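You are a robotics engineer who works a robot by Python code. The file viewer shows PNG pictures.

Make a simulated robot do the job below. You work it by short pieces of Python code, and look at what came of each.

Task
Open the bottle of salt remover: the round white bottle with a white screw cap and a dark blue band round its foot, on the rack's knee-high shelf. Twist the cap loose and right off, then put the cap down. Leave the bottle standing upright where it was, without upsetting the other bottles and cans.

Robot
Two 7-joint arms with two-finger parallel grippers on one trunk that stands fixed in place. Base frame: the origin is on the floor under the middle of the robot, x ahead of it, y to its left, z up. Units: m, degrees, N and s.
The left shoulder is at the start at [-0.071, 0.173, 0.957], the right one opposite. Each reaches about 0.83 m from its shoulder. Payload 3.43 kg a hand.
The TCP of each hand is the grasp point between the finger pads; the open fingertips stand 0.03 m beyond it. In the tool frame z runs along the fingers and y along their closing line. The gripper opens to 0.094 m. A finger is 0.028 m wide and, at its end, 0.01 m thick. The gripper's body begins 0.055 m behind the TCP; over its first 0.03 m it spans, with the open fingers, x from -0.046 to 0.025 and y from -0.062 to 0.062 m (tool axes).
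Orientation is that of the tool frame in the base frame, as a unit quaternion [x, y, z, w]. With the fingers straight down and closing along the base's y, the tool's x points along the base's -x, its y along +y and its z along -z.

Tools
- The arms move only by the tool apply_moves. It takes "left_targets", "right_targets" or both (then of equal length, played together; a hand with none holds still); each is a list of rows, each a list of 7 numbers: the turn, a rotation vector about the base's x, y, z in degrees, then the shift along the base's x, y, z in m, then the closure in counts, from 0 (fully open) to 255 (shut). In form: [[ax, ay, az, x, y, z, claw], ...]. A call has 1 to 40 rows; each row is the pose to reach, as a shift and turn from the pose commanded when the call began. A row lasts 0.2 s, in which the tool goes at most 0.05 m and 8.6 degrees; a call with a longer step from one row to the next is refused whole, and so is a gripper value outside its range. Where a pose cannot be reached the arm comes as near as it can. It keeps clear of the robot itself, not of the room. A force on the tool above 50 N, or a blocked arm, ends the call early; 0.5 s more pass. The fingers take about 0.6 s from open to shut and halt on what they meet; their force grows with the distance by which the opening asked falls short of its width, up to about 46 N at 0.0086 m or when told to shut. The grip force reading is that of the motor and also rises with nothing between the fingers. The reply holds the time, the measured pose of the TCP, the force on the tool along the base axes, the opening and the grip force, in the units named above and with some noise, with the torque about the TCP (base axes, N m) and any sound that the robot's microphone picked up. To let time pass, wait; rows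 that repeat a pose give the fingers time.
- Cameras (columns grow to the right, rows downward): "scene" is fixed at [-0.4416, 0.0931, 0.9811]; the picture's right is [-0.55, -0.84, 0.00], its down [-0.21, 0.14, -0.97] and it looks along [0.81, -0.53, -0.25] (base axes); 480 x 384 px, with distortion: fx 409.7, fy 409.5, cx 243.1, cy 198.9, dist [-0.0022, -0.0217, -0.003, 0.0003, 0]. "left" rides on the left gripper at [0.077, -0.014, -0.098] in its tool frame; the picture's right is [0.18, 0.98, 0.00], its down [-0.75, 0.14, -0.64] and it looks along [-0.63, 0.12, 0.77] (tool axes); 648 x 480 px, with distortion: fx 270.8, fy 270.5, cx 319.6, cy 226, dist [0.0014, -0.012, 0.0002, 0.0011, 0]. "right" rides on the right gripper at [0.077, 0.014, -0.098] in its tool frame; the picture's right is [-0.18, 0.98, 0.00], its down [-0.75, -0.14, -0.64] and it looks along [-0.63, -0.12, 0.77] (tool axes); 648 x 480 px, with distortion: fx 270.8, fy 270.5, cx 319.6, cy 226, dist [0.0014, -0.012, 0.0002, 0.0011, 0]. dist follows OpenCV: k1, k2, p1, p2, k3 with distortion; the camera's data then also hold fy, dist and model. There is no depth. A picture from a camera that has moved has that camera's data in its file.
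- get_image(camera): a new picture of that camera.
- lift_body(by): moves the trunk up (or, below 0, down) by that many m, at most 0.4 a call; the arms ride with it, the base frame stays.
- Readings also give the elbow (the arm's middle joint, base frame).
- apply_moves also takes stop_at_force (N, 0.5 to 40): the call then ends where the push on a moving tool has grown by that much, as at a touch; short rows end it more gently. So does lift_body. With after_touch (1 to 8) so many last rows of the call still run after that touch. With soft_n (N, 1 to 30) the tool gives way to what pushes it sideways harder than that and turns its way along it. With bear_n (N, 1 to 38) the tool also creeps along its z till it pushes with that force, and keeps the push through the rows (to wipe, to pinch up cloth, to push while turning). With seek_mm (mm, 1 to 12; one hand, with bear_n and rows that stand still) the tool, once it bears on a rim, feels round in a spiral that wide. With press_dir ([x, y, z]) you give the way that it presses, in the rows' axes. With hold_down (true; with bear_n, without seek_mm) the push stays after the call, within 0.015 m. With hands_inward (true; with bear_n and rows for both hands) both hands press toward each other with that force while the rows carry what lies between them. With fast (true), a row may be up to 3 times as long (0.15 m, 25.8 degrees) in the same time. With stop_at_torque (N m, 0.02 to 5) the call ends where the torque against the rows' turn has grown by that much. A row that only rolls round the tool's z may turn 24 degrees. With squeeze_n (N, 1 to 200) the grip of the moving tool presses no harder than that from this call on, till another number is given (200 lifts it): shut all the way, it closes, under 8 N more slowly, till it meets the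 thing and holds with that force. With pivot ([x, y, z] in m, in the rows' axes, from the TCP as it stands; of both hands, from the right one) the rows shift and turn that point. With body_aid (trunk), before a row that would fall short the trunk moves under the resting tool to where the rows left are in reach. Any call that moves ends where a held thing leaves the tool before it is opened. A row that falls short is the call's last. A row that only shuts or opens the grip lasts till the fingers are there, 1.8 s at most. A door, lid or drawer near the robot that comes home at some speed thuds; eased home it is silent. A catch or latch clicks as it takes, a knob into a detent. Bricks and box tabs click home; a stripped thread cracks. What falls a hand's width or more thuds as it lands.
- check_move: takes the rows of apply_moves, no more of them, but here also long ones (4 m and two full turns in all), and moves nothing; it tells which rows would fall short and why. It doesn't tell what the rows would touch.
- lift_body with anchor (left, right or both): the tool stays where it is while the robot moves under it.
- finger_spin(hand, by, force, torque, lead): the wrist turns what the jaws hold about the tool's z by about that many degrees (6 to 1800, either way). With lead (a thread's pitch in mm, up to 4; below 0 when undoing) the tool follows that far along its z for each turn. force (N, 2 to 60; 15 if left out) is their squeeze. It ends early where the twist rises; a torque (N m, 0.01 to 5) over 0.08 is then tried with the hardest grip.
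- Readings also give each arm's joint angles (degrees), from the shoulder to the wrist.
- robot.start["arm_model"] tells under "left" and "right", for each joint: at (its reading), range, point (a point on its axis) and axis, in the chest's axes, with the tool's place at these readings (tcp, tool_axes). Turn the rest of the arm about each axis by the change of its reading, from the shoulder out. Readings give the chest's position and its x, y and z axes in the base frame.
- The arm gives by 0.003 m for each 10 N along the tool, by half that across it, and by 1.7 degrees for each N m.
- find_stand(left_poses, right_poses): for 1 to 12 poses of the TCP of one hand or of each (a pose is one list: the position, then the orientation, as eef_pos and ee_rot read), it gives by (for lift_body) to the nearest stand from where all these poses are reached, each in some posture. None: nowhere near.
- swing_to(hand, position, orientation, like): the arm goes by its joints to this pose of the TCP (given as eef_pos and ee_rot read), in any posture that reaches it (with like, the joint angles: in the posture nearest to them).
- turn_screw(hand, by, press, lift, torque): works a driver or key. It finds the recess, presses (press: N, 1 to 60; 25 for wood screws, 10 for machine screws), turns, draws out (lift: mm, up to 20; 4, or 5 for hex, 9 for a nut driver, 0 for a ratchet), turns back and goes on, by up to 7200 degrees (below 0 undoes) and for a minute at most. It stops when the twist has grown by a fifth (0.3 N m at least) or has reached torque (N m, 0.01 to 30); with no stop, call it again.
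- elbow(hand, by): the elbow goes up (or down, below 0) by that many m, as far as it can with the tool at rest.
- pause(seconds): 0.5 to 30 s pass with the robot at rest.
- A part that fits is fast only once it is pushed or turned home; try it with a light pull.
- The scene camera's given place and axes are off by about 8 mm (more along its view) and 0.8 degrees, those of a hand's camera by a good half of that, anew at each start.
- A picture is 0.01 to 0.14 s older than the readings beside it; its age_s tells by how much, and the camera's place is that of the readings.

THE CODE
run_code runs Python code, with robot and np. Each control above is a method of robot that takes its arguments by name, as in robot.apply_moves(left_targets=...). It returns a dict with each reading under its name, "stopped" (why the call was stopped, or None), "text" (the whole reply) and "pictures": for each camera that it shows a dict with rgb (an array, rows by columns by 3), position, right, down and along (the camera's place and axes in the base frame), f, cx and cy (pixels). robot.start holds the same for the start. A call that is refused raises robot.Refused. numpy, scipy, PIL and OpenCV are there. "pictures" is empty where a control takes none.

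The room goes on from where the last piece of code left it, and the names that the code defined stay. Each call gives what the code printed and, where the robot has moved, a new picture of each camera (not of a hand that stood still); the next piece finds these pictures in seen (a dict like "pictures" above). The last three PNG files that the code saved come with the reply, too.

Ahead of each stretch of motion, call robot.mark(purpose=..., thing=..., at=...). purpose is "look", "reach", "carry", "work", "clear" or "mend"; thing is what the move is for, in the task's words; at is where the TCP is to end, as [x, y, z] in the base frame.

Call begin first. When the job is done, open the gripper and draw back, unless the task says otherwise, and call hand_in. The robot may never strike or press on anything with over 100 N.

Request:
begin()

```text
The code runs in /workdir/runs/start0.
time_s: 0.0
left_eef_pos: [0.362, -0.0162, 0.8664]
left_ee_rot: [0.0, 1.0, 0.0, 0.001]
left_contact_force: [0.0, -0.4, -0.2]
left_torque: [0.01, -0.03, 0.0]
left_opening: 0.0942
left_grasp_force: 0.0
left_joint angles: [-34.3, 34.0, -5.0, 90.3, -22.8, 59.3, 40.7]
left_elbow: [0.149, 0.1502, 1.1971]
right_eef_pos: [-0.0631, -0.545, 0.8388]
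right_ee_rot: [0.0, 1.0, 0.0, -0.001]
right_contact_force: [0.2, -0.5, 0.0]
right_torque: [0.01, 0.0, 0.0]
right_opening: 0.0942
right_grasp_force: 0.0
right_joint angles: [92.2, 1.1, 0.9, 117.8, 15.3, 42.3, -102.7]
right_elbow: [-0.0228, -0.3251, 1.2394]
trunk travel left (down, up): [-0.235, 0.1]
chest position: [-0.101, 0.0001, 0.9615]
chest axes: [[0.9854, 0.0, -0.1703], [0.0, 1.0, 0.0], [0.1703, 0.0, 0.9854]]
at 0 s; pictures: scene, right, left
```

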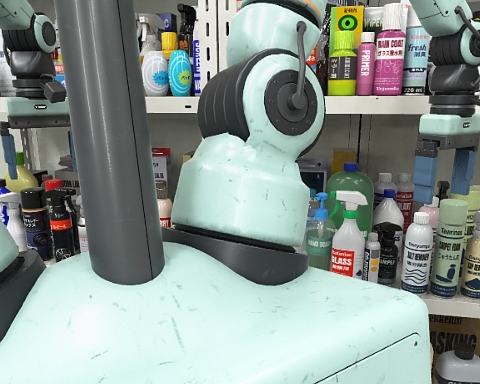

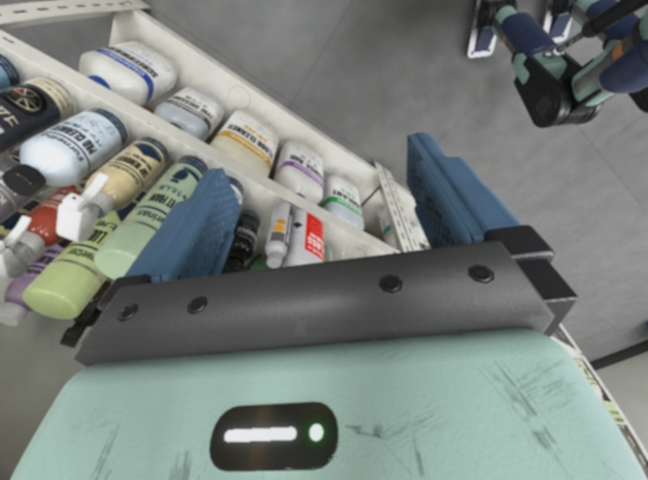

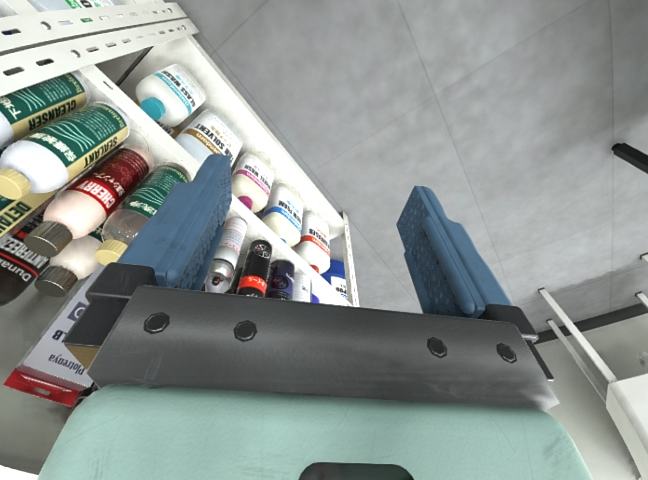

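```python
from PIL import Image
import cv2
S=robot.start
print(S.keys())
for k,v in S.items():
    if k not in('pictures',): print(k,v)
for c,p in S['pictures'].items():
    print(c,{k:v for k,v in p.items() if k!='rgb'})
def up(p,box,s,name):
    im=Image.fromarray(p['rgb']).crop(box)
    im=im.resize((int(im.width*s),int(im.height*s)),Image.BICUBIC); im.save(name)
up(S['pictures']['scene'],(280,120,480,384),4,'a.png')
up(S['pictures']['scene'],(0,0,480,384),2.5,'b.png')
up(S['pictures']['right'],(0,0,448,380),2.5,'c.png')
```

```text
dict_keys(['stopped', 'text', 'time_s', 'left_eef_pos', 'left_ee_rot', 'left_contact_force', 'left_torque', 'left_opening', 'left_grasp_force', 'left_joint angles', 'left_elbow', 'right_eef_pos', 'right_ee_rot', 'right_contact_force', 'right_torque', 'right_opening', 'right_grasp_force', 'right_joint angles', 'right_elbow', 'trunk travel left (down, up)', 'chest position', 'chest axes', 'pictures', 'arm_model'])
stopped None
text time_s: 0.0
left_eef_pos: [0.362, -0.0162, 0.8664]
left_ee_rot: [0.0, 1.0, 0.0, 0.001]
left_contact_force: [0.0, -0.4, -0.2]
left_torque: [0.01, -0.03, 0.0]
left_opening: 0.0942
left_grasp_force: 0.0
left_joint angles: [-34.3, 34.0, -5.0, 90.3, -22.8, 59.3, 40.7]
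left_elbow: [0.149, 0.1502, 1.1971]
right_eef_pos: [-0.0631, -0.545, 0.8388]
right_ee_rot: [0.0, 1.0, 0.0, -0.001]
right_contact_force: [0.2, -0.5, 0.0]
right_torque: [0.01, 0.0, 0.0]
right_opening: 0.0942
right_grasp_force: 0.0
right_joint angles: [92.2, 1.1, 0.9, 117.8, 15.3, 42.3, -102.7]
right_elbow: [-0.0228, -0.3251, 1.2394]
trunk travel left (down, up): [-0.235, 0.1]
chest position: [-0.101, 0.0001, 0.9615]
chest axes: [[0.9854, 0.0, -0.1703], [0.0, 1.0, 0.0], [0.1703, 0.0, 0.9854]]
time_s 0.0
left_eef_pos [0.362, -0.0162, 0.8664]
left_ee_rot [0.0, 1.0, 0.0, 0.001]
left_contact_force [0.0, -0.4, -0.2]
left_torque [0.01, -0.03, 0.0]
left_opening 0.0942
left_grasp_force 0.0
left_joint angles [-34.3, 34.0, -5.0, 90.3, -22.8, 59.3, 40.7]
left_elbow [0.149, 0.1502, 1.1971]
right_eef_pos [-0.0631, -0.545, 0.8388]
right_ee_rot [0.0, 1.0, 0.0, -0.001]
right_contact_force [0.2, -0.5, 0.0]
right_torque [0.01, 0.0, 0.0]
right_opening 0.0942
right_grasp_force 0.0
right_joint angles [92.2, 1.1, 0.9, 117.8, 15.3, 42.3, -102.7]
right_elbow [-0.0228, -0.3251, 1.2394]
trunk travel left (down, up) [-0.235, 0.1]
chest position [-0.101, 0.0001, 0.9615]
chest axes [[0.9854, 0.0, -0.1703], [0.0, 1.0, 0.0], [0.1703, 0.0, 0.9854]]
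arm_model {'left': {'at': [-34.3, 33.96, -5.0, 90.26, -22.76, 59.25, 40.72], 'range': [[-129.0, 129.0], [-84.0, 118.0], [-147.0, 147.0], [2.0, 147.0], [-164.0, 164.0], [-115.0, 115.0], [-172.0, 172.0]], 'point': [[0.03, 0.1192, -0.1485], [0.03, 0.1734, 0.0], [0.0746, 0.1724, 0.0858], [0.2047, 0.1499, 0.2723], [0.2907, 0.096, 0.2664], [0.4384, -0.0174, 0.1871], [0.4504, -0.0174, 0.1181]], 'axis': [[0.0, 0.3429, 0.9394], [0.5635, 0.776, -0.2833], [-0.4614, 0.0113, -0.8871], [0.5017, 0.828, -0.2505], [-0.7296, 0.5606, 0.3917], [0.6424, 0.7582, 0.1115], [-0.1715, 0.0004, 0.9852]], 'slides': [False, False, False, False, False, False, False], 'tcp': [0.4735, -0.0175, -0.0149], 'tool_axes': [[-0.9852, -0.0003, -0.1715], [-0.0003, 1.0, -0.0004], [0.1715, -0.0004, -0.9852]]}, 'right': {'at': [92.17, 1.07, 0.89, 117.77, 15.3, 42.33, -102.65], 'range': [[-129.0, 129.0], [-84.0, 118.0], [-147.0, 147.0], [2.0, 147.0], [-164.0, 164.0], [-115.0, 115.0], [-172.0, 172.0]], 'point': [[0.03, -0.1192, -0.1485], [0.03, -0.1734, 0.0], [0.0299, -0.2083, 0.0902], [0.029, -0.3227, 0.288], [0.0267, -0.412, 0.2395], [0.0228, -0.545, 0.0871], [0.0347, -0.5451, 0.0181]], 'axis': [[0.0, 0.3429, -0.9394], [0.9993, -0.0355, -0.013], [-0.0007, -0.3604, 0.9328], [0.9998, -0.0211, -0.0074], [-0.0195, -0.6572, -0.7535], [0.9614, -0.2191, 0.1663], [0.1704, -0.0002, -0.9854]], 'slides': [False, False, False, False, False, False, False], 'tcp': [0.0577, -0.5451, -0.1149], 'tool_axes': [[-0.9854, 0.0001, -0.1704], [0.0002, 1.0, -0.0002], [0.1704, -0.0002, -0.9854]]}}
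scene {'position': array([-0.4416,  0.0931,  0.9811]), 'right': array([-0.5502, -0.8351,  0.    ]), 'down': array([-0.2075,  0.1367, -0.9686]), 'along': array([ 0.8089, -0.5329, -0.2485]), 'f': 409.7, 'cx': 243.1, 'cy': 198.9, 'fy': 409.5, 'dist': array([-0.0022, -0.0217, -0.003 ,  0.0003,  0.    ]), 'model': 'radial', 'age_s': 0.094}
right {'position': array([-0.1414, -0.5307,  0.9363]), 'right': array([ 1.833e-01,  9.831e-01, -6.000e-04]), 'down': array([ 0.754 , -0.1402,  0.6417]), 'along': array([ 0.6307, -0.1182, -0.767 ]), 'f': 270.8, 'cx': 319.6, 'cy': 226.0, 'fy': 270.5, 'dist': array([ 0.0014, -0.012 ,  0.0002,  0.0011,  0.    ]), 'model': 'radial', 'age_s': 0.087}
left {'position': array([ 0.286 , -0.0325,  0.965 ]), 'right': array([-0.1837,  0.9829, -0.0013]), 'down': array([0.7532, 0.1417, 0.6424]), 'along': array([ 0.6316,  0.1171, -0.7664]), 'f': 270.8, 'cx': 319.6, 'cy': 226.0, 'fy': 270.5, 'dist': array([ 0.0014, -0.012 ,  0.0002,  0.0011,  0.    ]), 'model': 'radial', 'age_s': 0.106}
at 0 s; pictures: a.png, b.png, c.png
```

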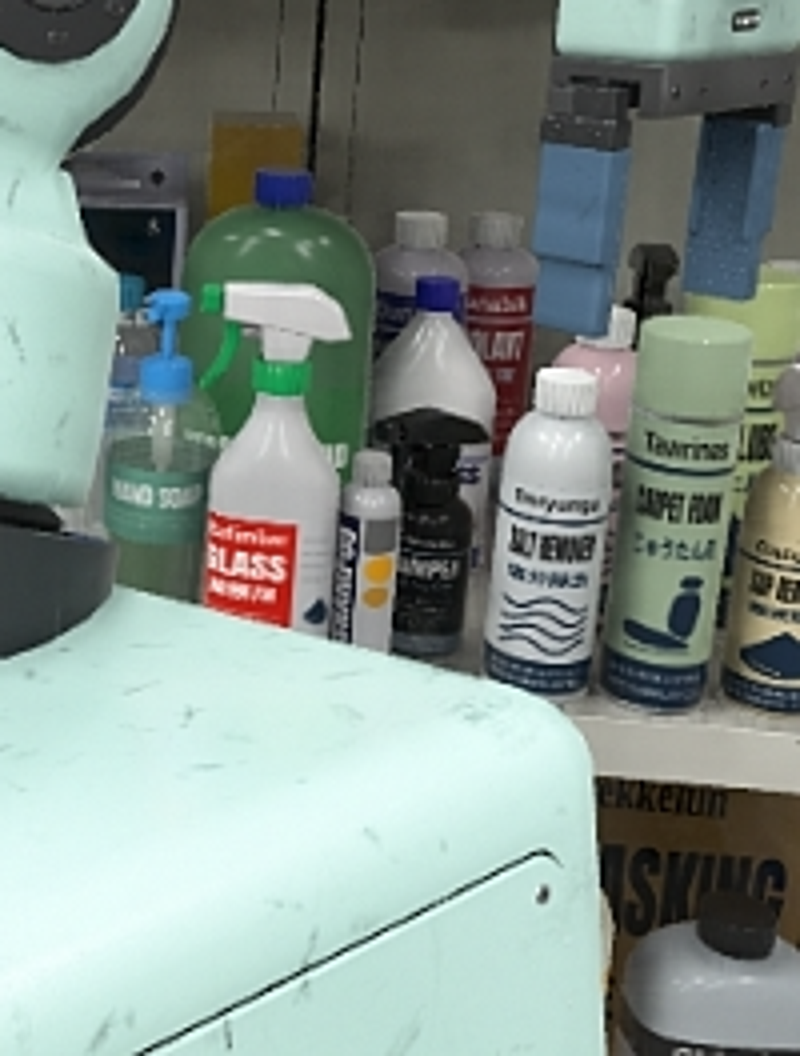

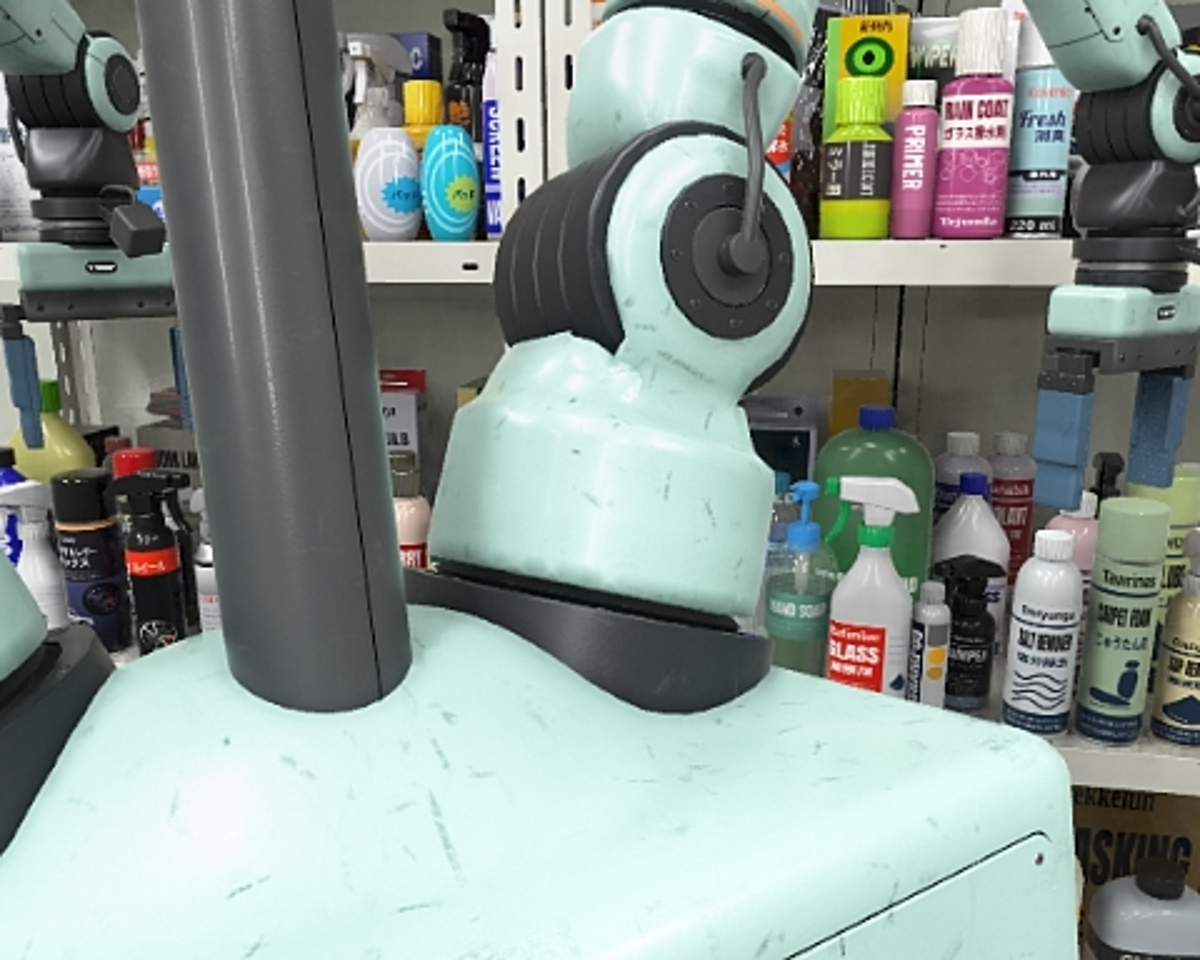

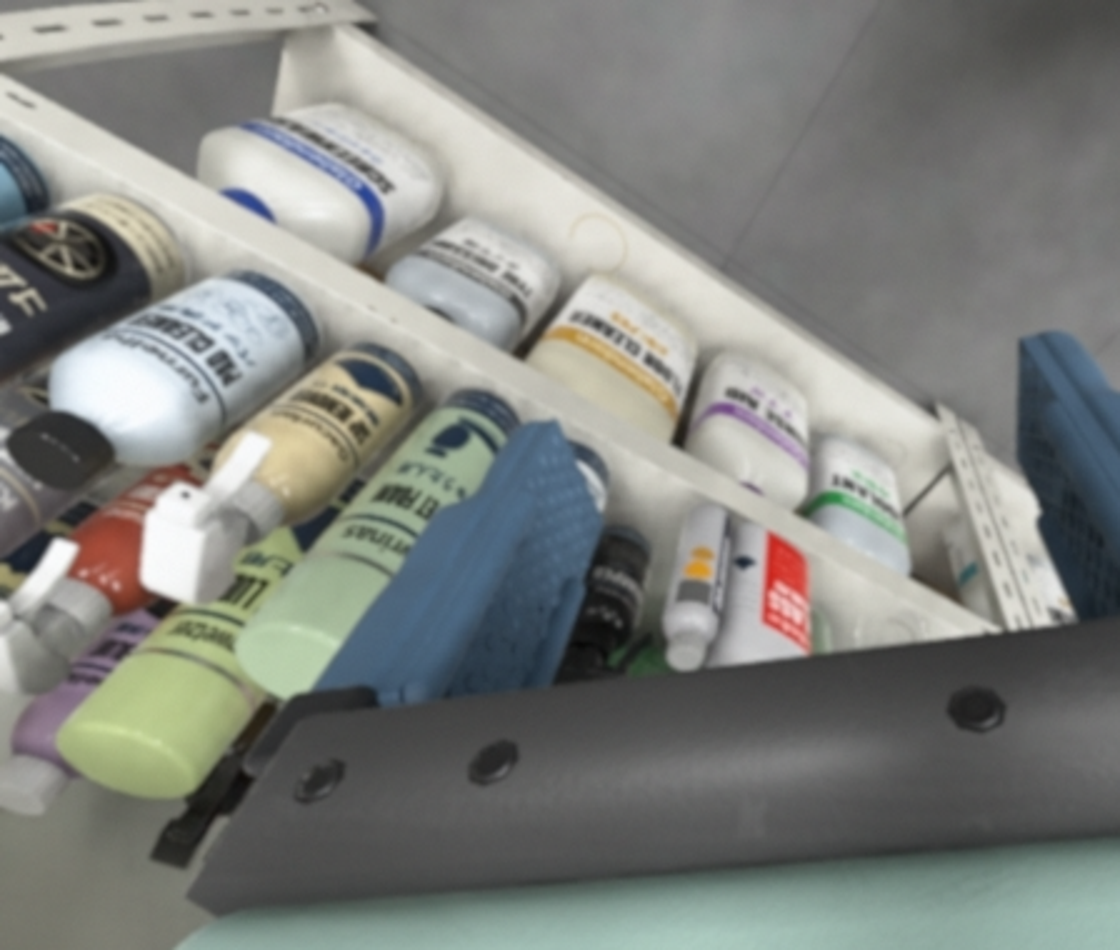

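```python
from scipy.spatial.transform import Rotation as R
np.set_printoptions(precision=4,suppress=True,linewidth=160)
def ray(p,u,v):
    K=np.array([[p['f'],0,p['cx']],[0,p['fy'],p['cy']],[0,0,1]])
    x,y=cv2.undistortPoints(np.array([[[u,v]]],float),K,np.array(p['dist']))[0,0]
    d=x*p['right']+y*p['down']+p['along']
    return np.array(p['position']),d/np.linalg.norm(d)
def proj(p,X):
    X=np.atleast_2d(X)-p['position']
    C=np.stack([X@p['right'],X@p['down'],X@p['along']],1)
    K=np.array([[p['f'],0,p['cx']],[0,p['fy'],p['cy']],[0,0,1]])
    return cv2.projectPoints(C,np.zeros(3),np.zeros(3),K,np.array(p['dist']))[0][:,0]
def tri(*obs):
    A=np.zeros((3,3));b=np.zeros(3);rs=[ray(*o) for o in obs]
    for o,d in rs:
        M=np.eye(3)-np.outer(d,d);A+=M;b+=M@o
    X=np.linalg.solve(A,b)
    return X,[round(float(np.linalg.norm(np.cross(X-o,d))),4) for o,d in rs]
def onz(p,u,v,z):
    o,d=ray(p,u,v);return o+d*(z-o[2])/d[2]
P0=S['pictures'];sc=P0['scene'];r0=P0['right'];l0=P0['left']
print('green top',tri((sc,453.75,202.5),(r0,114,263)))
print('small cap',tri((sc,373.5,233.75),(r0,274.4,262)))
print('lime top',tri((sc,474,188),(r0,49,304)))
up(r0,(100,80,400,300),4,'a.png')
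up(sc,(380,180,480,330),8,'b.png')
up(l0,(0,0,420,420),2.5,'c.png')
```

```text
green top (array([ 0.0283, -0.7778,  0.7472]), [0.0038, 0.0038])
small cap (array([ 0.1373, -0.6493,  0.6677]), [0.002, 0.002])
lime top (array([ 0.0427, -0.8632,  0.7699]), [0.0062, 0.0062])
at 0 s; pictures: a.png, b.png, c.png
```

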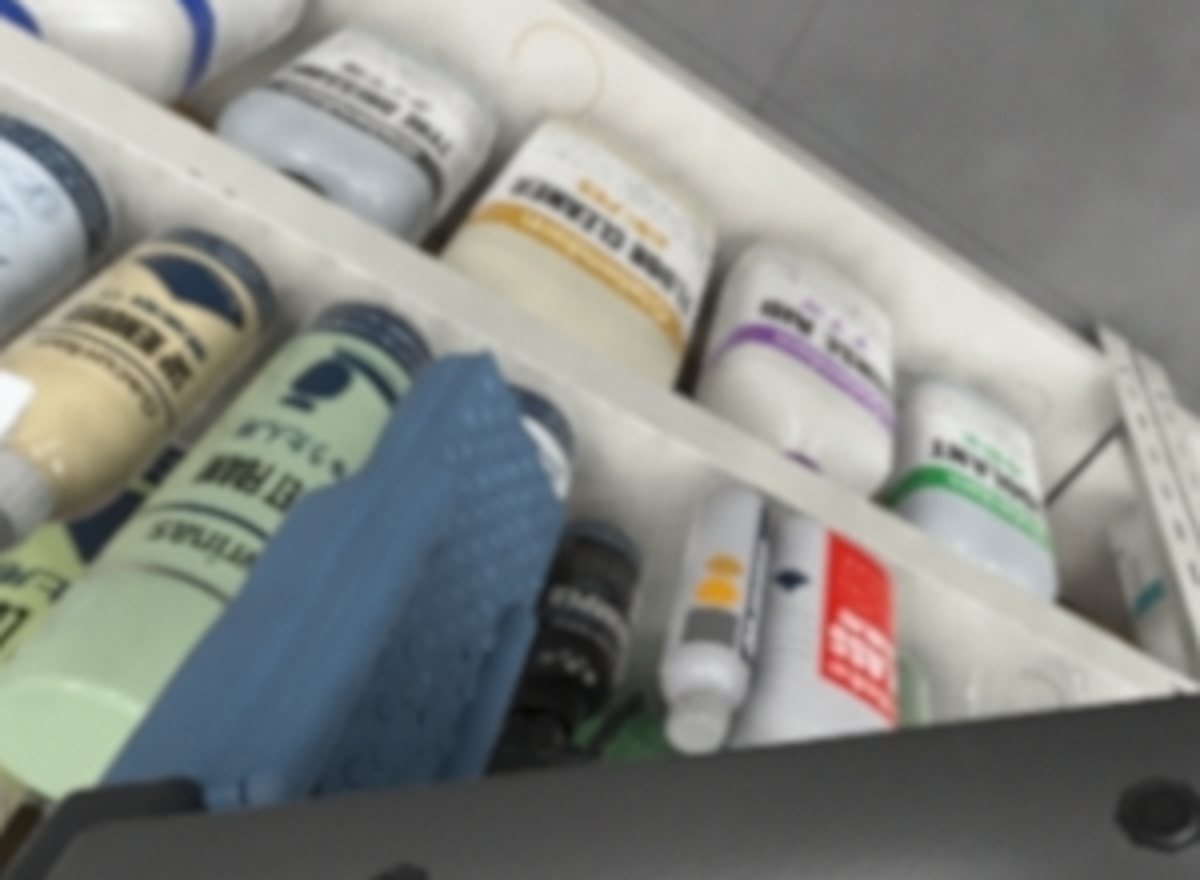

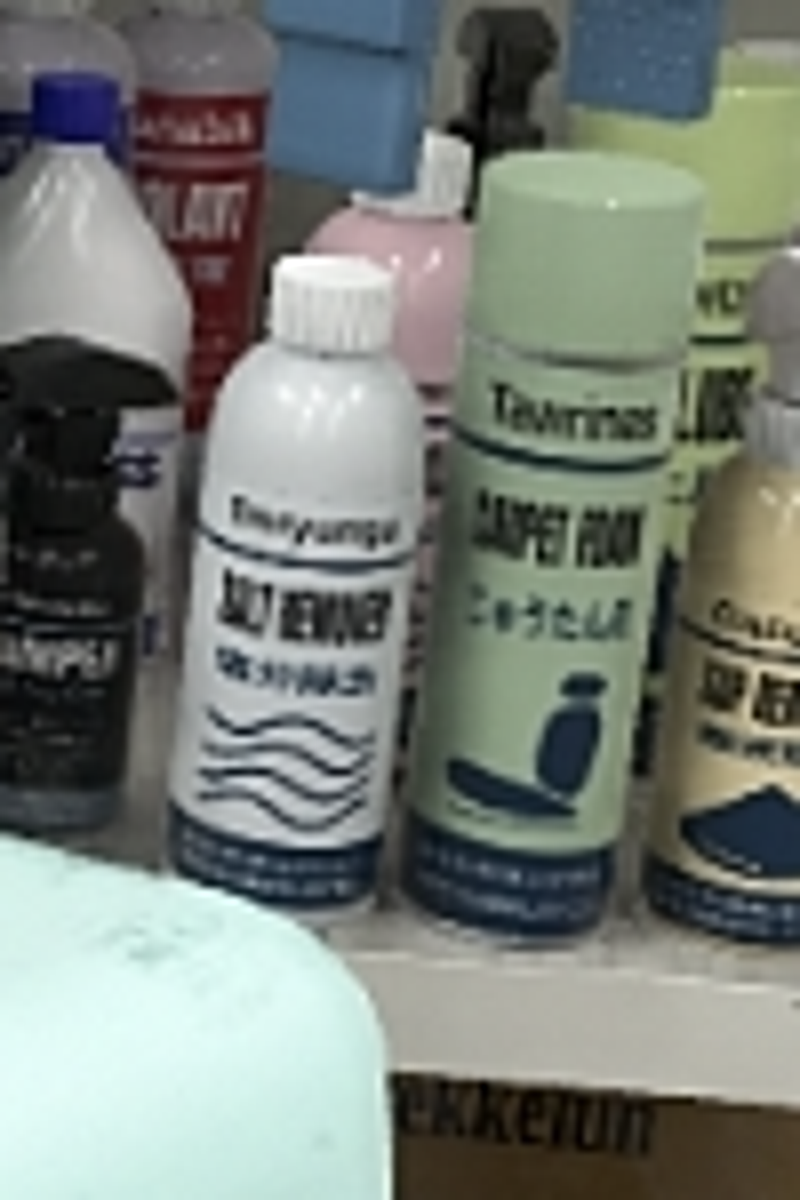

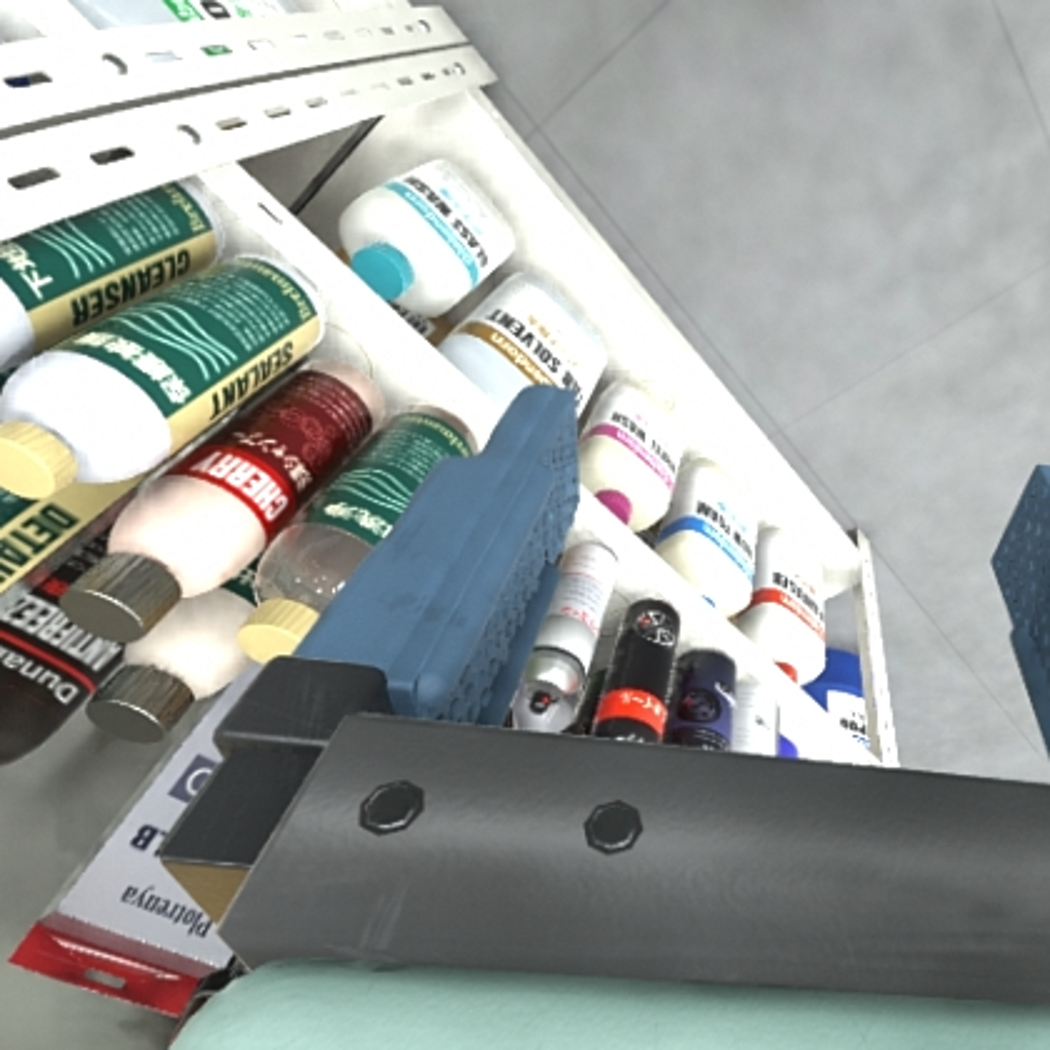

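```python
def plane(p,a,b):
    o,d1=ray(p,*a);_,d2=ray(p,*b);n=np.cross(d1,d2);n/=np.linalg.norm(n);return n,n@o
def line(pl1,pl2):
    d=np.cross(pl1[0],pl2[0]);d/=np.linalg.norm(d)
    X=np.linalg.lstsq(np.array([pl1[0],pl2[0]]),np.array([pl1[1],pl2[1]]),rcond=None)[0]
    return X,d
print('lower edge',line(plane(sc,(428.75,314),(480,318.5)),plane(r0,(0,29),(398,252))))
for z in (0.46,0.48,0.5,0.52,0.54):
    print(z,'sc low',onz(sc,428.75,314,z),onz(sc,480,318.5,z),'r low',onz(r0,0,29,z),onz(r0,398,252,z))
    print(z,'sc top',onz(sc,430,299.4,z),onz(sc,480,303.1,z))
# green can base front
print(tri((sc,380+520/8,180+945/8),(r0,100+370/4,80+303/4)))
print(tri((sc,380+790/8,180+945/8),(r0,100+215/4,80+228/4)))
def enh(p,box,s,name,lo=120,hi=240):
    a=np.clip((p['rgb'].astype(float)-lo)/(hi-lo),0,1)*255
    im=Image.fromarray(a.astype(np.uint8)).crop(box)
    im.resize((int(im.width*s),int(im.height*s)),Image.BICUBIC).save(name)
enh(r0,(0,0,420,280),3,'a.png',150,230)
```

```text
lower edge (array([ 0.389 , -0.3918,  0.4791]), array([-0.7153, -0.6987,  0.0095]))
0.46 sc low [ 0.0569 -0.7783  0.46  ] [-0.0247 -0.8609  0.46  ] r low [-0.2098 -0.9995  0.46  ] [ 0.369  -0.4276  0.46  ]
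0.46 sc top [ 0.0987 -0.8484  0.46  ] [ 0.0147 -0.9367  0.46  ]
0.48 sc low [ 0.0377 -0.7449  0.48  ] [-0.0407 -0.8243  0.48  ] r low [-0.207  -0.9798  0.48  ] [ 0.3476 -0.432   0.48  ]
0.48 sc top [ 0.078  -0.8122  0.48  ] [-0.0028 -0.8972  0.48  ]
0.5 sc low [ 0.0186 -0.7115  0.5   ] [-0.0567 -0.7876  0.5   ] r low [-0.2041 -0.9601  0.5   ] [ 0.3262 -0.4363  0.5   ]
0.5 sc top [ 0.0573 -0.7761  0.5   ] [-0.0203 -0.8577  0.5   ]
0.52 sc low [-0.0005 -0.678   0.52  ] [-0.0727 -0.751   0.52  ] r low [-0.2012 -0.9405  0.52  ] [ 0.3047 -0.4406  0.52  ]
0.52 sc top [ 0.0365 -0.74    0.52  ] [-0.0378 -0.8181  0.52  ]
0.54 sc low [-0.0197 -0.6446  0.54  ] [-0.0887 -0.7144  0.54  ] r low [-0.1983 -0.9208  0.54  ] [ 0.2833 -0.445   0.54  ]
0.54 sc top [ 0.0158 -0.7038  0.54  ] [-0.0553 -0.7786  0.54  ]
(array([ 0.0156, -0.771 ,  0.5223]), [0.0027, 0.0027])
(array([-0.0334, -0.8106,  0.5335]), [0.003, 0.003])
at 0 s; pictures: a.png
```

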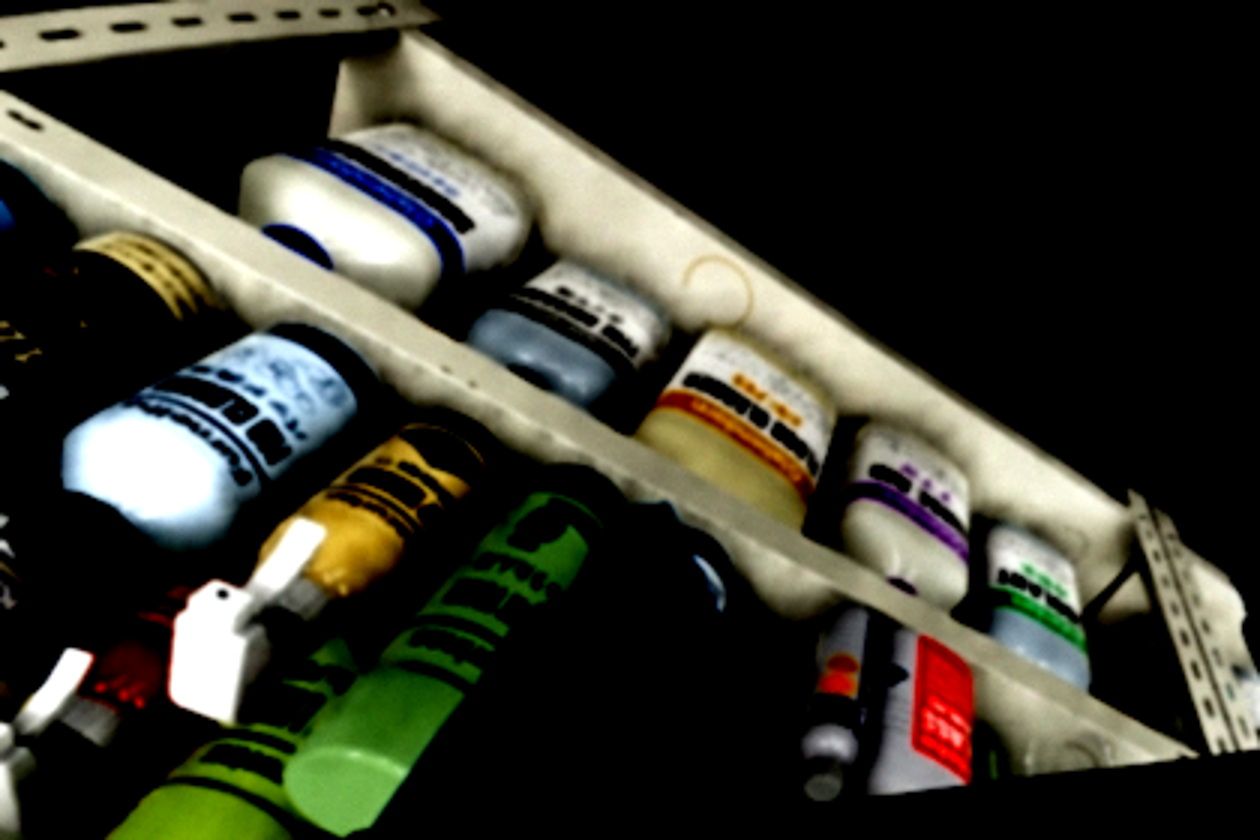

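```python
U=np.array([0.7153,0.6987,0]);U/=np.linalg.norm(U);N=np.array([U[1],-U[0],0]);Z=np.array([0,0,1.])
def un(X): X=np.asarray(X);return np.array([X@U,X@N,X[2]])
def fr(u,n,z): return u*U+n*N+z*Z
def onn(p,u,v,n):
    o,d=ray(p,u,v);return o+d*(n-o@N)/(d@N)
print('edge',un([0.389,-0.3918,0.479]))
print('top edge z',un(onn(sc,430,299.4,0.552)),un(onn(sc,480,303.1,0.552)))
print('upper shelf',un(onn(sc,360,96,0.552)),un(onn(sc,360,114,0.552)))
print('posts',un(onn(sc,200,60,0.552)),un(onn(sc,218,60,0.552)),un(onn(sc,238,10,0.552)))
print('green',un([0.0283,-0.7778,0.7472]),'small',un([0.1373,-0.6493,0.6677]))
for n in(0.58,0.59,0.6): print('cap',n,onn(sc,421.75,213.5,n),un(onn(sc,421.75,213.5,n)))
print('left edge',[un(onz(l0,u/2.5,v/2.5,0.485)) for u,v in[(235,165),(500,410),(660,560),(850,740)]])
for nm,(u,v) in dict(cleanser=(215,200),sealant=(305,275),cherry=(370,380),green=(460,415),white=(595,540),black=(655,600),dark=(710,652)).items():
    print(nm,un(onz(l0,u/2.5,v/2.5,0.525)))
for nm,(u,v) in dict(salt=(600,450),black=(630,528),small=(712,505),glass=(780,530),soap=(825,600),ring=(905,625),end=(980,630)).items():
    print(nm,un(onz(r0,u/2.5,v/2.5,0.525)))
def quat(z,x):
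    z=np.array(z,float);z/=np.linalg.norm(z);x=np.array(x,float);x-=z*(x@z);x/=np.linalg.norm(x)
    return R.from_matrix(np.stack([x,np.cross(z,x),z],1))
for u in(-0.3,-0.2,-0.1,0,0.1,0.2,0.3,0.4):
    out=[]
    for tilt in(0,15,30,45,60):
        t=np.radians(tilt);q=quat(-Z*np.cos(t)+N*np.sin(t),-N).as_quat()
        r=robot.find_stand(left_poses=[list(fr(u,0.575,0.555))+list(q)])
        out.append(r.get('by',r['text']))
    print(u,out)
print(r)
```

```text
edge [0.0045 0.5521 0.479 ]
top edge z [-0.4902  0.552   0.5214] [-0.5962  0.552   0.5234]
upper shelf [-0.302   0.552   0.9761] [-0.3046  0.552   0.9388]
posts [0.0504 0.552  1.0541] [0.0084 0.552  1.0534] [-0.0375  0.552   1.1542]
green [-0.5232  0.5762  0.7472] small [-0.3555  0.5604  0.6677]
cap 0.58 [ 0.0785 -0.7341  0.7182] [-0.4567  0.58    0.7182]
cap 0.59 [ 0.084  -0.7427  0.7155] [-0.4589  0.59    0.7155]
cap 0.6 [ 0.0894 -0.7514  0.7127] [-0.4611  0.6     0.7127]
left edge [array([0.0486, 0.5594, 0.485 ]), array([0.2562, 0.5531, 0.485 ]), array([0.4402, 0.5501, 0.485 ]), array([0.7739, 0.5469, 0.485 ])]
cleanser [0.0627 0.5592 0.525 ]
sealant [0.1184 0.5546 0.525 ]
cherry [0.1842 0.5828 0.525 ]
green [0.2366 0.5527 0.525 ]
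white [0.3727 0.5533 0.525 ]
black [0.4511 0.5572 0.525 ]
dark [0.5312 0.5588 0.525 ]
salt [-0.4472  0.5568  0.525 ]
black [-0.4002  0.6063  0.525 ]
small [-0.36    0.5522  0.525 ]
glass [-0.3061  0.5424  0.525 ]
soap [-0.235   0.5811  0.525 ]
ring [-0.1617  0.5651  0.525 ]
end [-0.105   0.5326  0.525 ]
-0.3 [None, None, None, None, None]
-0.2 [None, None, None, None, None]
-0.1 [None, None, None, None, None]
0 [None, None, None, None, -0.2]
0.1 [None, None, None, None, -0.2]
0.2 [None, None, None, None, -0.2]
0.3 [None, None, None, None, None]
0.4 [None, None, None, None, None]
{'stopped': None, 'text': 'by: None', 'by': None, 'pictures': {}}
at 0 s; pictures: scene
```

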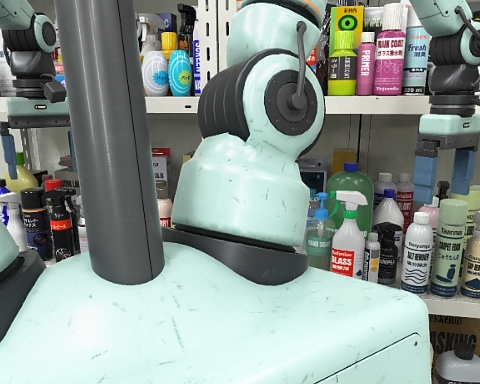

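```python
AM=S['arm_model']
last=dict(S)
def fk(side,q,st=None):
    st=st or last
    m=AM[side];Rm=np.eye(3);t=np.zeros(3);pts=[]
    for a0,p,ax,a in zip(m['at'],m['point'],m['axis'],q):
        p=np.array(p);ax=np.array(ax)/np.linalg.norm(ax)
        pts.append(Rm@p+t)
        Ri=R.from_rotvec(ax*np.radians(a-a0)).as_matrix()
        t=t+Rm@(p-Ri@p);Rm=Rm@Ri
    C=np.array(st['chest axes']).T;c=np.array(st['chest position'])
    return C@(Rm@np.array(m['tcp'])+t)+c, C@Rm@np.array(m['tool_axes']).T, np.array(pts)@C.T+c
for s in('left','right'):
    print(fk(s,S[s+'_joint angles']))
up(l0,(380,170,540,340),6,'a.png')
up(l0,(100,140,260,310),6,'b.png')
def totool(st,side,X): return R.from_quat(st[side+'_ee_rot']).inv().apply(np.array(X)-st[side+'_eef_pos'])
for u,v in[(415,186),(397,222),(404,252),(422,312)]:
    o,d=ray(l0,u,v);o=totool(S,'left',o);d=R.from_quat(S['left_ee_rot']).inv().apply(d)
    print(o+d*(0.047-o[1])/d[1])
for u,v in[(229,156),(231,203),(224,225),(202,288)]:
    o,d=ray(l0,u,v);o=totool(S,'left',o);d=R.from_quat(S['left_ee_rot']).inv().apply(d)
    print(o+d*(-0.047-o[1])/d[1])
def ori(az,t):
    a=np.radians(az);t=np.radians(t);d=np.array([np.cos(a),np.sin(a),0])
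    return quat(d*np.sin(t)-Z*np.cos(t),-d*np.cos(t)-Z*np.sin(t))
cmd={s:(np.array(S[s+'_eef_pos']),R.from_quat(S[s+'_ee_rot'])) for s in('left','right')}
def row(side,p,r,c):
    p0,r0_=cmd[side]
    return [*map(float,(r*r0_.inv()).as_rotvec(degrees=True)),*map(float,np.array(p)-p0),float(c)]
cap=np.array([0.082,-0.74,0.707])
for t in(50,65,80):
  for az2 in(0,40):
    o=ori(-75,t);z=o.apply([0,0,1])
    o2=ori(az2,t);z2=o2.apply([0,0,1]);H=np.array([0.27,-0.28,0.76])
    r=robot.check_move(right_targets=[row('right',cap-0.13*z,o,0),row('right',cap-0.018*z,o,0),row('right',cap-0.018*z-0.1*N+0.02*Z,o,0),row('right',H-0.018*z2,o2,0),row('right',H+0.02*Z,ori(az2,0),0)])
    print(t,az2,r['text'])
print(r.keys())
```

```text
(array([ 0.3627, -0.0172,  0.8657]), array([[-1.    ,  0.0008, -0.0002],
       [ 0.0009,  1.    ,  0.0013],
       [ 0.0002,  0.0014, -1.    ]]), array([[-0.0967,  0.1193,  0.8101],
       [-0.0714,  0.1735,  0.9564],
       [-0.0128,  0.1725,  1.0333],
       [ 0.1472,  0.1499,  1.1948],
       [ 0.2309,  0.0959,  1.1742],
       [ 0.3628, -0.0175,  1.0707],
       [ 0.3627, -0.0173,  1.0007]]))
(array([-0.0639, -0.5448,  0.8382]), array([[-1.    , -0.0002, -0.0001],
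       [-0.0003,  1.    ,  0.0003],
       [ 0.0001,  0.0002, -1.    ]]), array([[-0.0967, -0.1191,  0.8101],
       [-0.0714, -0.1733,  0.9564],
       [-0.0562, -0.2082,  1.0453],
       [-0.0234, -0.3228,  1.2403],
       [-0.034 , -0.412 ,  1.1928],
       [-0.0639, -0.5448,  1.0432],
       [-0.0639, -0.5449,  0.9731]]))
[0.0108 0.047  0.0248]
[-0.0148  0.047   0.0256]
[-0.0177  0.047   0.0036]
[-0.0192  0.047  -0.0318]
[ 0.0146 -0.047   0.0163]
[-0.0128 -0.047   0.0176]
[-0.0163 -0.047   0.0036]
[-0.0217 -0.047  -0.0303]
50 0 right hand would fall short: row 4, 5 (row 4: joint 4 at its end (1 is at the shoulder); short by 0.28 m and 48.0 degrees; another posture of the arm reaches the last pose; with body_aid the robot looks for a place from which the rows are in reach)
50 40 every row is in reach
65 0 right hand would fall short: row 1, 2, 3, 4, 5 (row 1: joint 5 at its end (1 is at the shoulder); short by 0.018 m and 11.0 degrees; another posture of the arm reaches the last pose; with body_aid the robot looks for a place from which the rows are in reach)
65 40 right hand would fall short: row 1, 2, 3 (row 1: joint 5 at its end (1 is at the shoulder); short by 0.018 m and 11.0 degrees; another posture of the arm reaches the last pose; with body_aid the robot looks for a place from which the rows are in reach)
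80 0 right hand would fall short: row 1, 2, 3, 4, 5 (row 1: joint 5, 7 at its end (1 is at the shoulder); short by 0.032 m and 19.0 degrees; another posture of the arm reaches the last pose; with body_aid the robot looks for a place from which the rows are in reach)
80 40 right hand would fall short: row 1, 2, 3, 4, 5 (row 1: joint 5, 7 at its end (1 is at the shoulder); short by 0.032 m and 19.0 degrees; another posture of the arm reaches the last pose; with body_aid the robot looks for a place from which the rows are in reach)
dict_keys(['stopped', 'text', 'right hand would fall short', 'pictures'])
at 0 s; pictures: scene, a.png, b.png
```

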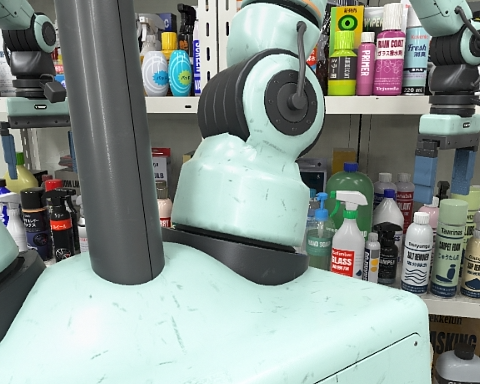

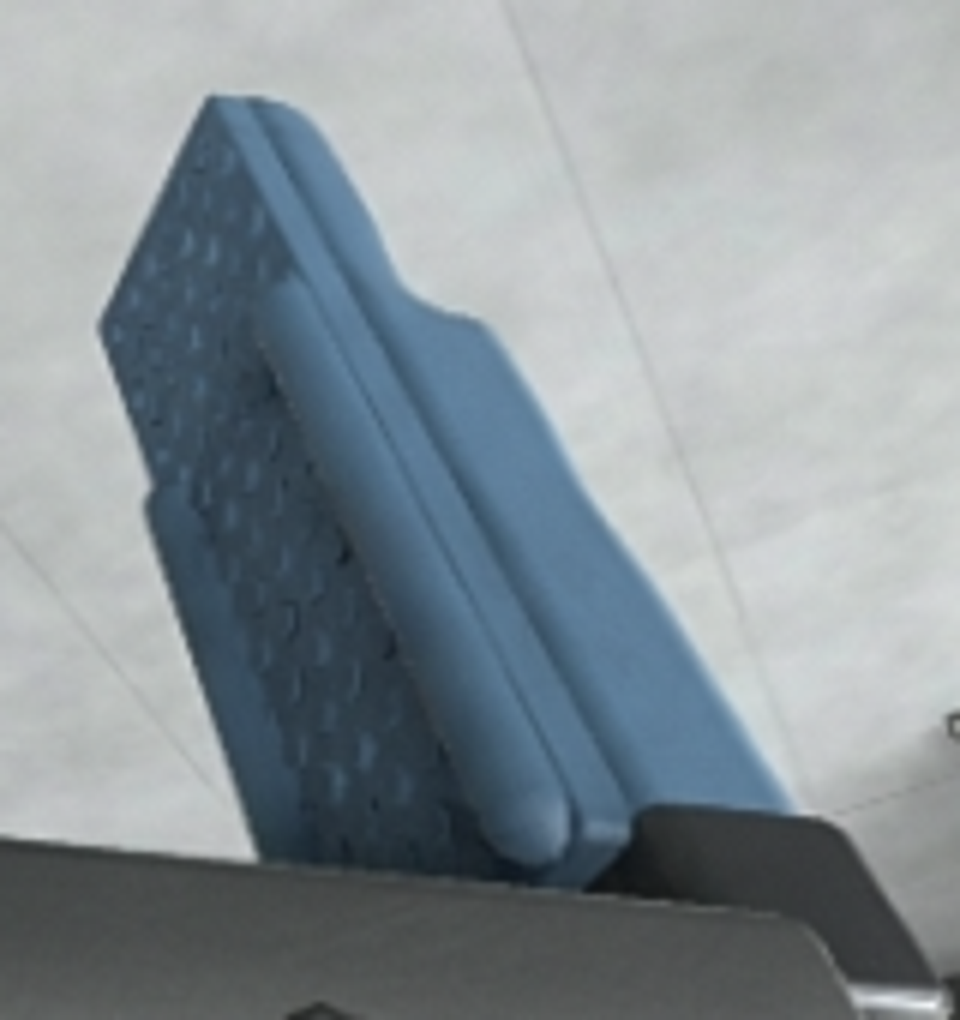

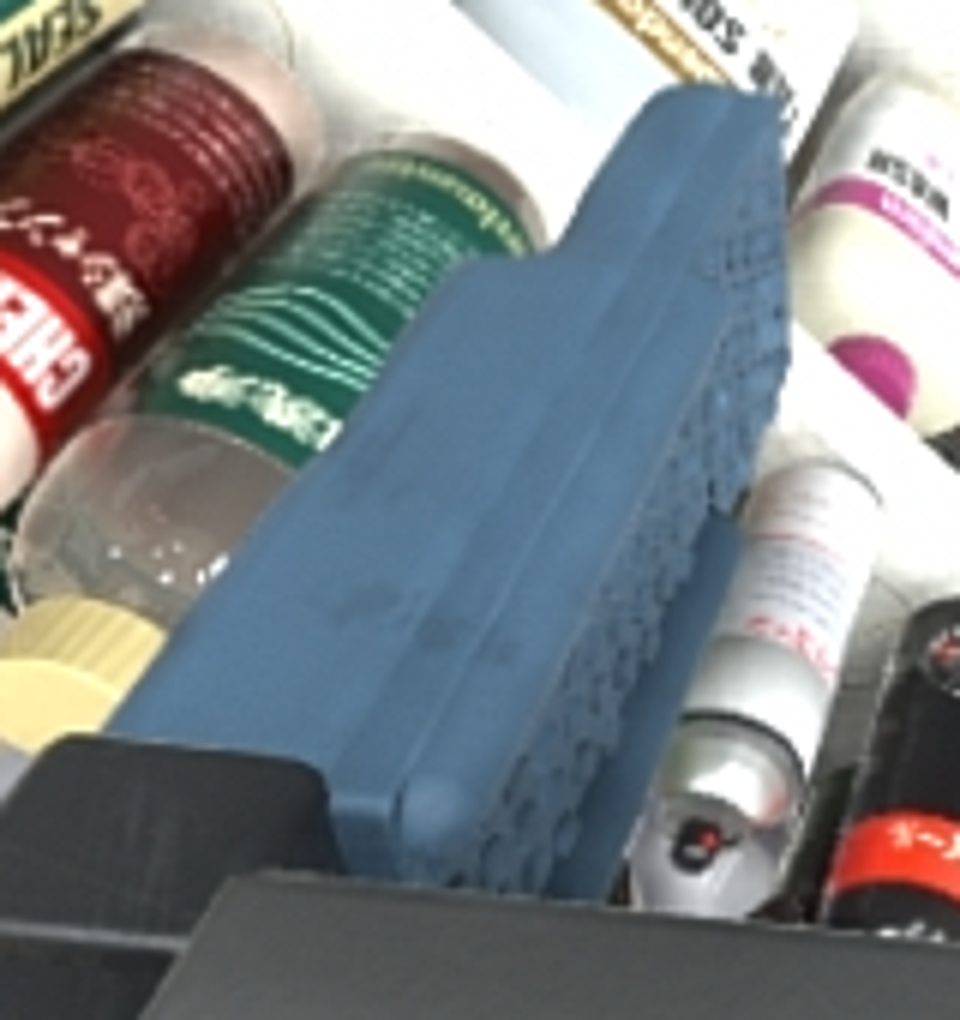

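```python
from scipy.spatial.transform import Slerp
from scipy.interpolate import PchipInterpolator
def claw(w): return float(np.clip(255*(1-w/0.0942),0,255))
grip={'left':0.,'right':0.}
def path(side,wps,n=None,v=0.035,w=7.0,start=None):
    """wps: list of (pos,rot,claw); smooth rows through them"""
    p0,r0_=start or cmd[side]
    Ps=np.array([p0]+[x[0] for x in wps]);Rs=R.concatenate([r0_]+[x[1] for x in wps]);Cs=np.array([grip[side]]+[x[2] for x in wps],float)
    seg=[max(np.linalg.norm(Ps[i+1]-Ps[i])/v,np.degrees((Rs[i+1]*Rs[i].inv()).magnitude())/w,0.3) for i in range(len(wps))]
    T=np.r_[0,np.cumsum(seg)]
    n=n or int(np.ceil(T[-1]))+2
    sp=np.minimum(1,np.minimum(np.arange(1,n+1),np.arange(n,0,-1))/3.);s=np.clip(np.cumsum(sp)/sp.sum()*T[-1],0,T[-1])
    P=PchipInterpolator(T,Ps)(s);Q=Slerp(T,Rs)(s);C=np.interp(s,T,Cs)
    return [(P[i],Q[i],C[i]) for i in range(n)]
def rows(side,pl): return [row(side,*x) for x in pl]
def ik(side,q,p,r,it=15):
    q=np.array(q,float)
    for _ in range(it):
        x,M,_p=fk(side,q);e=np.r_[p-x,0.3*R.from_matrix(r.as_matrix()@M.T).as_rotvec()]
        if np.linalg.norm(e)<1e-4:break
        J=[]
        for j in range(7):
            q2=q.copy();q2[j]+=0.01;x2,M2,_p=fk(side,q2);J.append(np.r_[x2-x,0.3*R.from_matrix(M2@M.T).as_rotvec()]/np.radians(0.01))
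        J=np.array(J).T
        q+=np.degrees(J.T@np.linalg.solve(J@J.T+1e-4*np.eye(6),e))
    return q
def sim(side,pl,q=None,every=4):
    q=last[side+'_joint angles'] if q is None else q
    for i,(p,r,c) in enumerate(pl):
        q=ik(side,q,p,r)
        if i%every==every-1 or i==len(pl)-1: print(i,np.round(q),'wrist',fk(side,q)[2][5],'elbow',fk(side,q)[2][3])
    return q
def dvec(az): return np.array([np.cos(np.radians(az)),np.sin(np.radians(az)),0])
AZ=-55;d=dvec(AZ);oR=ori(AZ,45);C0=np.array([0.082,-0.74,0])
H=np.array([0.27,-0.28,0])
pl=path('right',[(C0-0.16*d+0.80*Z,oR,0),(C0-0.011*d+0.728*Z,oR,0),(C0-0.13*d+0.75*Z,oR,0),(H+0.78*Z,ori(20,45),0),(H+0.78*Z,ori(20,0),0)],n=40)
print(robot.check_move(right_targets=rows('right',pl))['text']);sim('right',pl)
for az,t,flip in[(-70,90,0),(-70,90,1),(-90,90,0),(-90,90,1),(-80,75,0),(-80,75,1)]:
    o=ori(az,t)*R.from_rotvec([0,0,np.pi*flip])
    pl=path('left',[(H-0.12*dvec(az)+0.68*Z,o,0),(H+0.66*Z,o,0)])
    print(az,t,flip,len(pl),robot.check_move(left_targets=rows('left',pl))['text']);sim('left',pl,every=10)
```

```text
right hand would fall short: row 25, 26, 27, 28, 29, 30, 31, 32, 33, 34, 35, 36 (row 25: joint 4, 7 at its end (1 is at the shoulder); short by 0.046 m and 6.0 degrees; another posture of the arm reaches the last pose; with body_aid the robot looks for a place from which the rows are in reach)
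3 [  95.    1.   -2.  123.   41.   38. -114.] wrist [-0.0966 -0.5236  1.034 ] elbow [-0.0268 -0.3198  1.2423]
7 [  97.    4.   -1.  129.   83.   36. -133.] wrist [-0.1097 -0.5009  0.9938] elbow [-0.0319 -0.338   1.2331]
11 [  93.   13.    2.  129.  123.   39. -150.] wrist [-0.082  -0.505   0.9362] elbow [-0.0336 -0.3794  1.204 ]
15 [  85.   32.    7.  101.  127.   25. -147.] wrist [-0.0074 -0.6123  0.873 ] elbow [-0.0218 -0.4473  1.1228]
19 [  92.   20.    2.  128.  128.   43. -158.] wrist [-0.08   -0.5062  0.8966] elbow [-0.036  -0.4088  1.1766]
23 [  87.   12.    5.  147.  123.   50. -175.] wrist [-0.0471 -0.4134  0.9103] elbow [-0.02   -0.3738  1.2061]
27 [  68.    8.   19.  154.  141.   43. -192.] wrist [ 0.0538 -0.3347  0.9205] elbow [ 0.014  -0.346   1.2173]
31 [  60.   11.   28.  145.  131.   30. -190.] wrist [ 0.1309 -0.3243  0.925 ] elbow [ 0.0341 -0.3495  1.2075]
35 [  77.   13.   61.  135.  118.  -14. -168.] wrist [ 0.2024 -0.3046  0.972 ] elbow [ 0.0235 -0.3565  1.2067]
39 [  63.   22.   60.  123.  124.  -47. -168.] wrist [ 0.2701 -0.28    0.985 ] elbow [ 0.0581 -0.3766  1.1735]
-70 90 0 22 every row is in reach
9 [-74.  64. -53. 145. -27. -68.  42.] wrist [0.1409 0.0575 0.8726] elbow [ 0.074  -0.046   1.1458]
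19 [ -61.   98.  -38.  101.  -11. -100.   18.] wrist [ 0.1845 -0.0514  0.6647] elbow [ 0.0995 -0.102   0.9477]
21 [-61.  99. -37.  93. -10. -93.  18.] wrist [ 0.1999 -0.0873  0.6601] elbow [ 0.0983 -0.1025  0.9417]
-70 90 1 25 every row is in reach
9 [  5.  38.  21. 120.  30.  25.  22.] wrist [0.2864 0.0928 0.9062] elbow [0.186  0.2605 1.1335]
19 [ 58. 121.  57. 117.  36.  -7.  -6.] wrist [0.1649 0.0336 0.6875] elbow [0.0511 0.3109 0.6893]
24 [ 36. 135.  71.  93.  35.  -4.  -8.] wrist [ 0.1998 -0.0874  0.6599] elbow [0.0798 0.1871 0.6697]
-90 90 0 23 every row is in reach
9 [-22.  37.  -8. 132. -45. -33.  16.] wrist [0.2251 0.0835 0.8857] elbow [0.1767 0.1808 1.1652]
19 [-14.  80.  -3.  94. -79. -71.  -2.] wrist [0.27   0.0036 0.6704] elbow [0.2461 0.1075 0.9506]
22 [-20.  87.   2.  82. -74. -65.   1.] wrist [ 0.27   -0.075   0.6601] elbow [0.2308 0.06   0.9249]
-90 90 1 23 every row is in reach
9 [ -1.  46.  13. 101.  24.  44.  29.] wrist [0.3616 0.0835 0.8859] elbow [0.2131 0.2291 1.1018]
19 [21. 92. 39. 94. 60. 32.  6.] wrist [0.27   0.0036 0.6703] elbow [0.2217 0.247  0.8385]
22 [ 10. 100.  43.  82.  61.  29.   6.] wrist [ 0.27   -0.075   0.6599] elbow [0.2213 0.1759 0.8166]
-80 75 0 21 every row is in reach
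9 [-54.  47. -37. 136. -41. -47.  26.] wrist [0.1915 0.0582 0.8808] elbow [0.1381 0.0586 1.1758]
19 [-47.  82. -24.  98. -41. -72.   7.] wrist [ 0.2329 -0.0723  0.7146] elbow [ 0.1704 -0.037   1.0057]
20 [-48.  83. -24.  96. -41. -70.   8.] wrist [ 0.2356 -0.085   0.7131] elbow [ 0.1679 -0.0407  1.0018]
-80 75 1 23 every row is in reach
9 [ -2.  40.  15. 114.  24.  28.  35.] wrist [0.3085 0.0736 0.9044] elbow [0.195  0.2329 1.1316]
19 [ 37. 107.  60. 110.  36. -14.  14.] wrist [ 0.2202 -0.0084  0.7232] elbow [0.1587 0.2832 0.7558]
22 [ 24. 114.  64.  96.  36. -13.  14.] wrist [ 0.2356 -0.085   0.713 ] elbow [0.174  0.2065 0.7469]
at 0 s; pictures: scene
```

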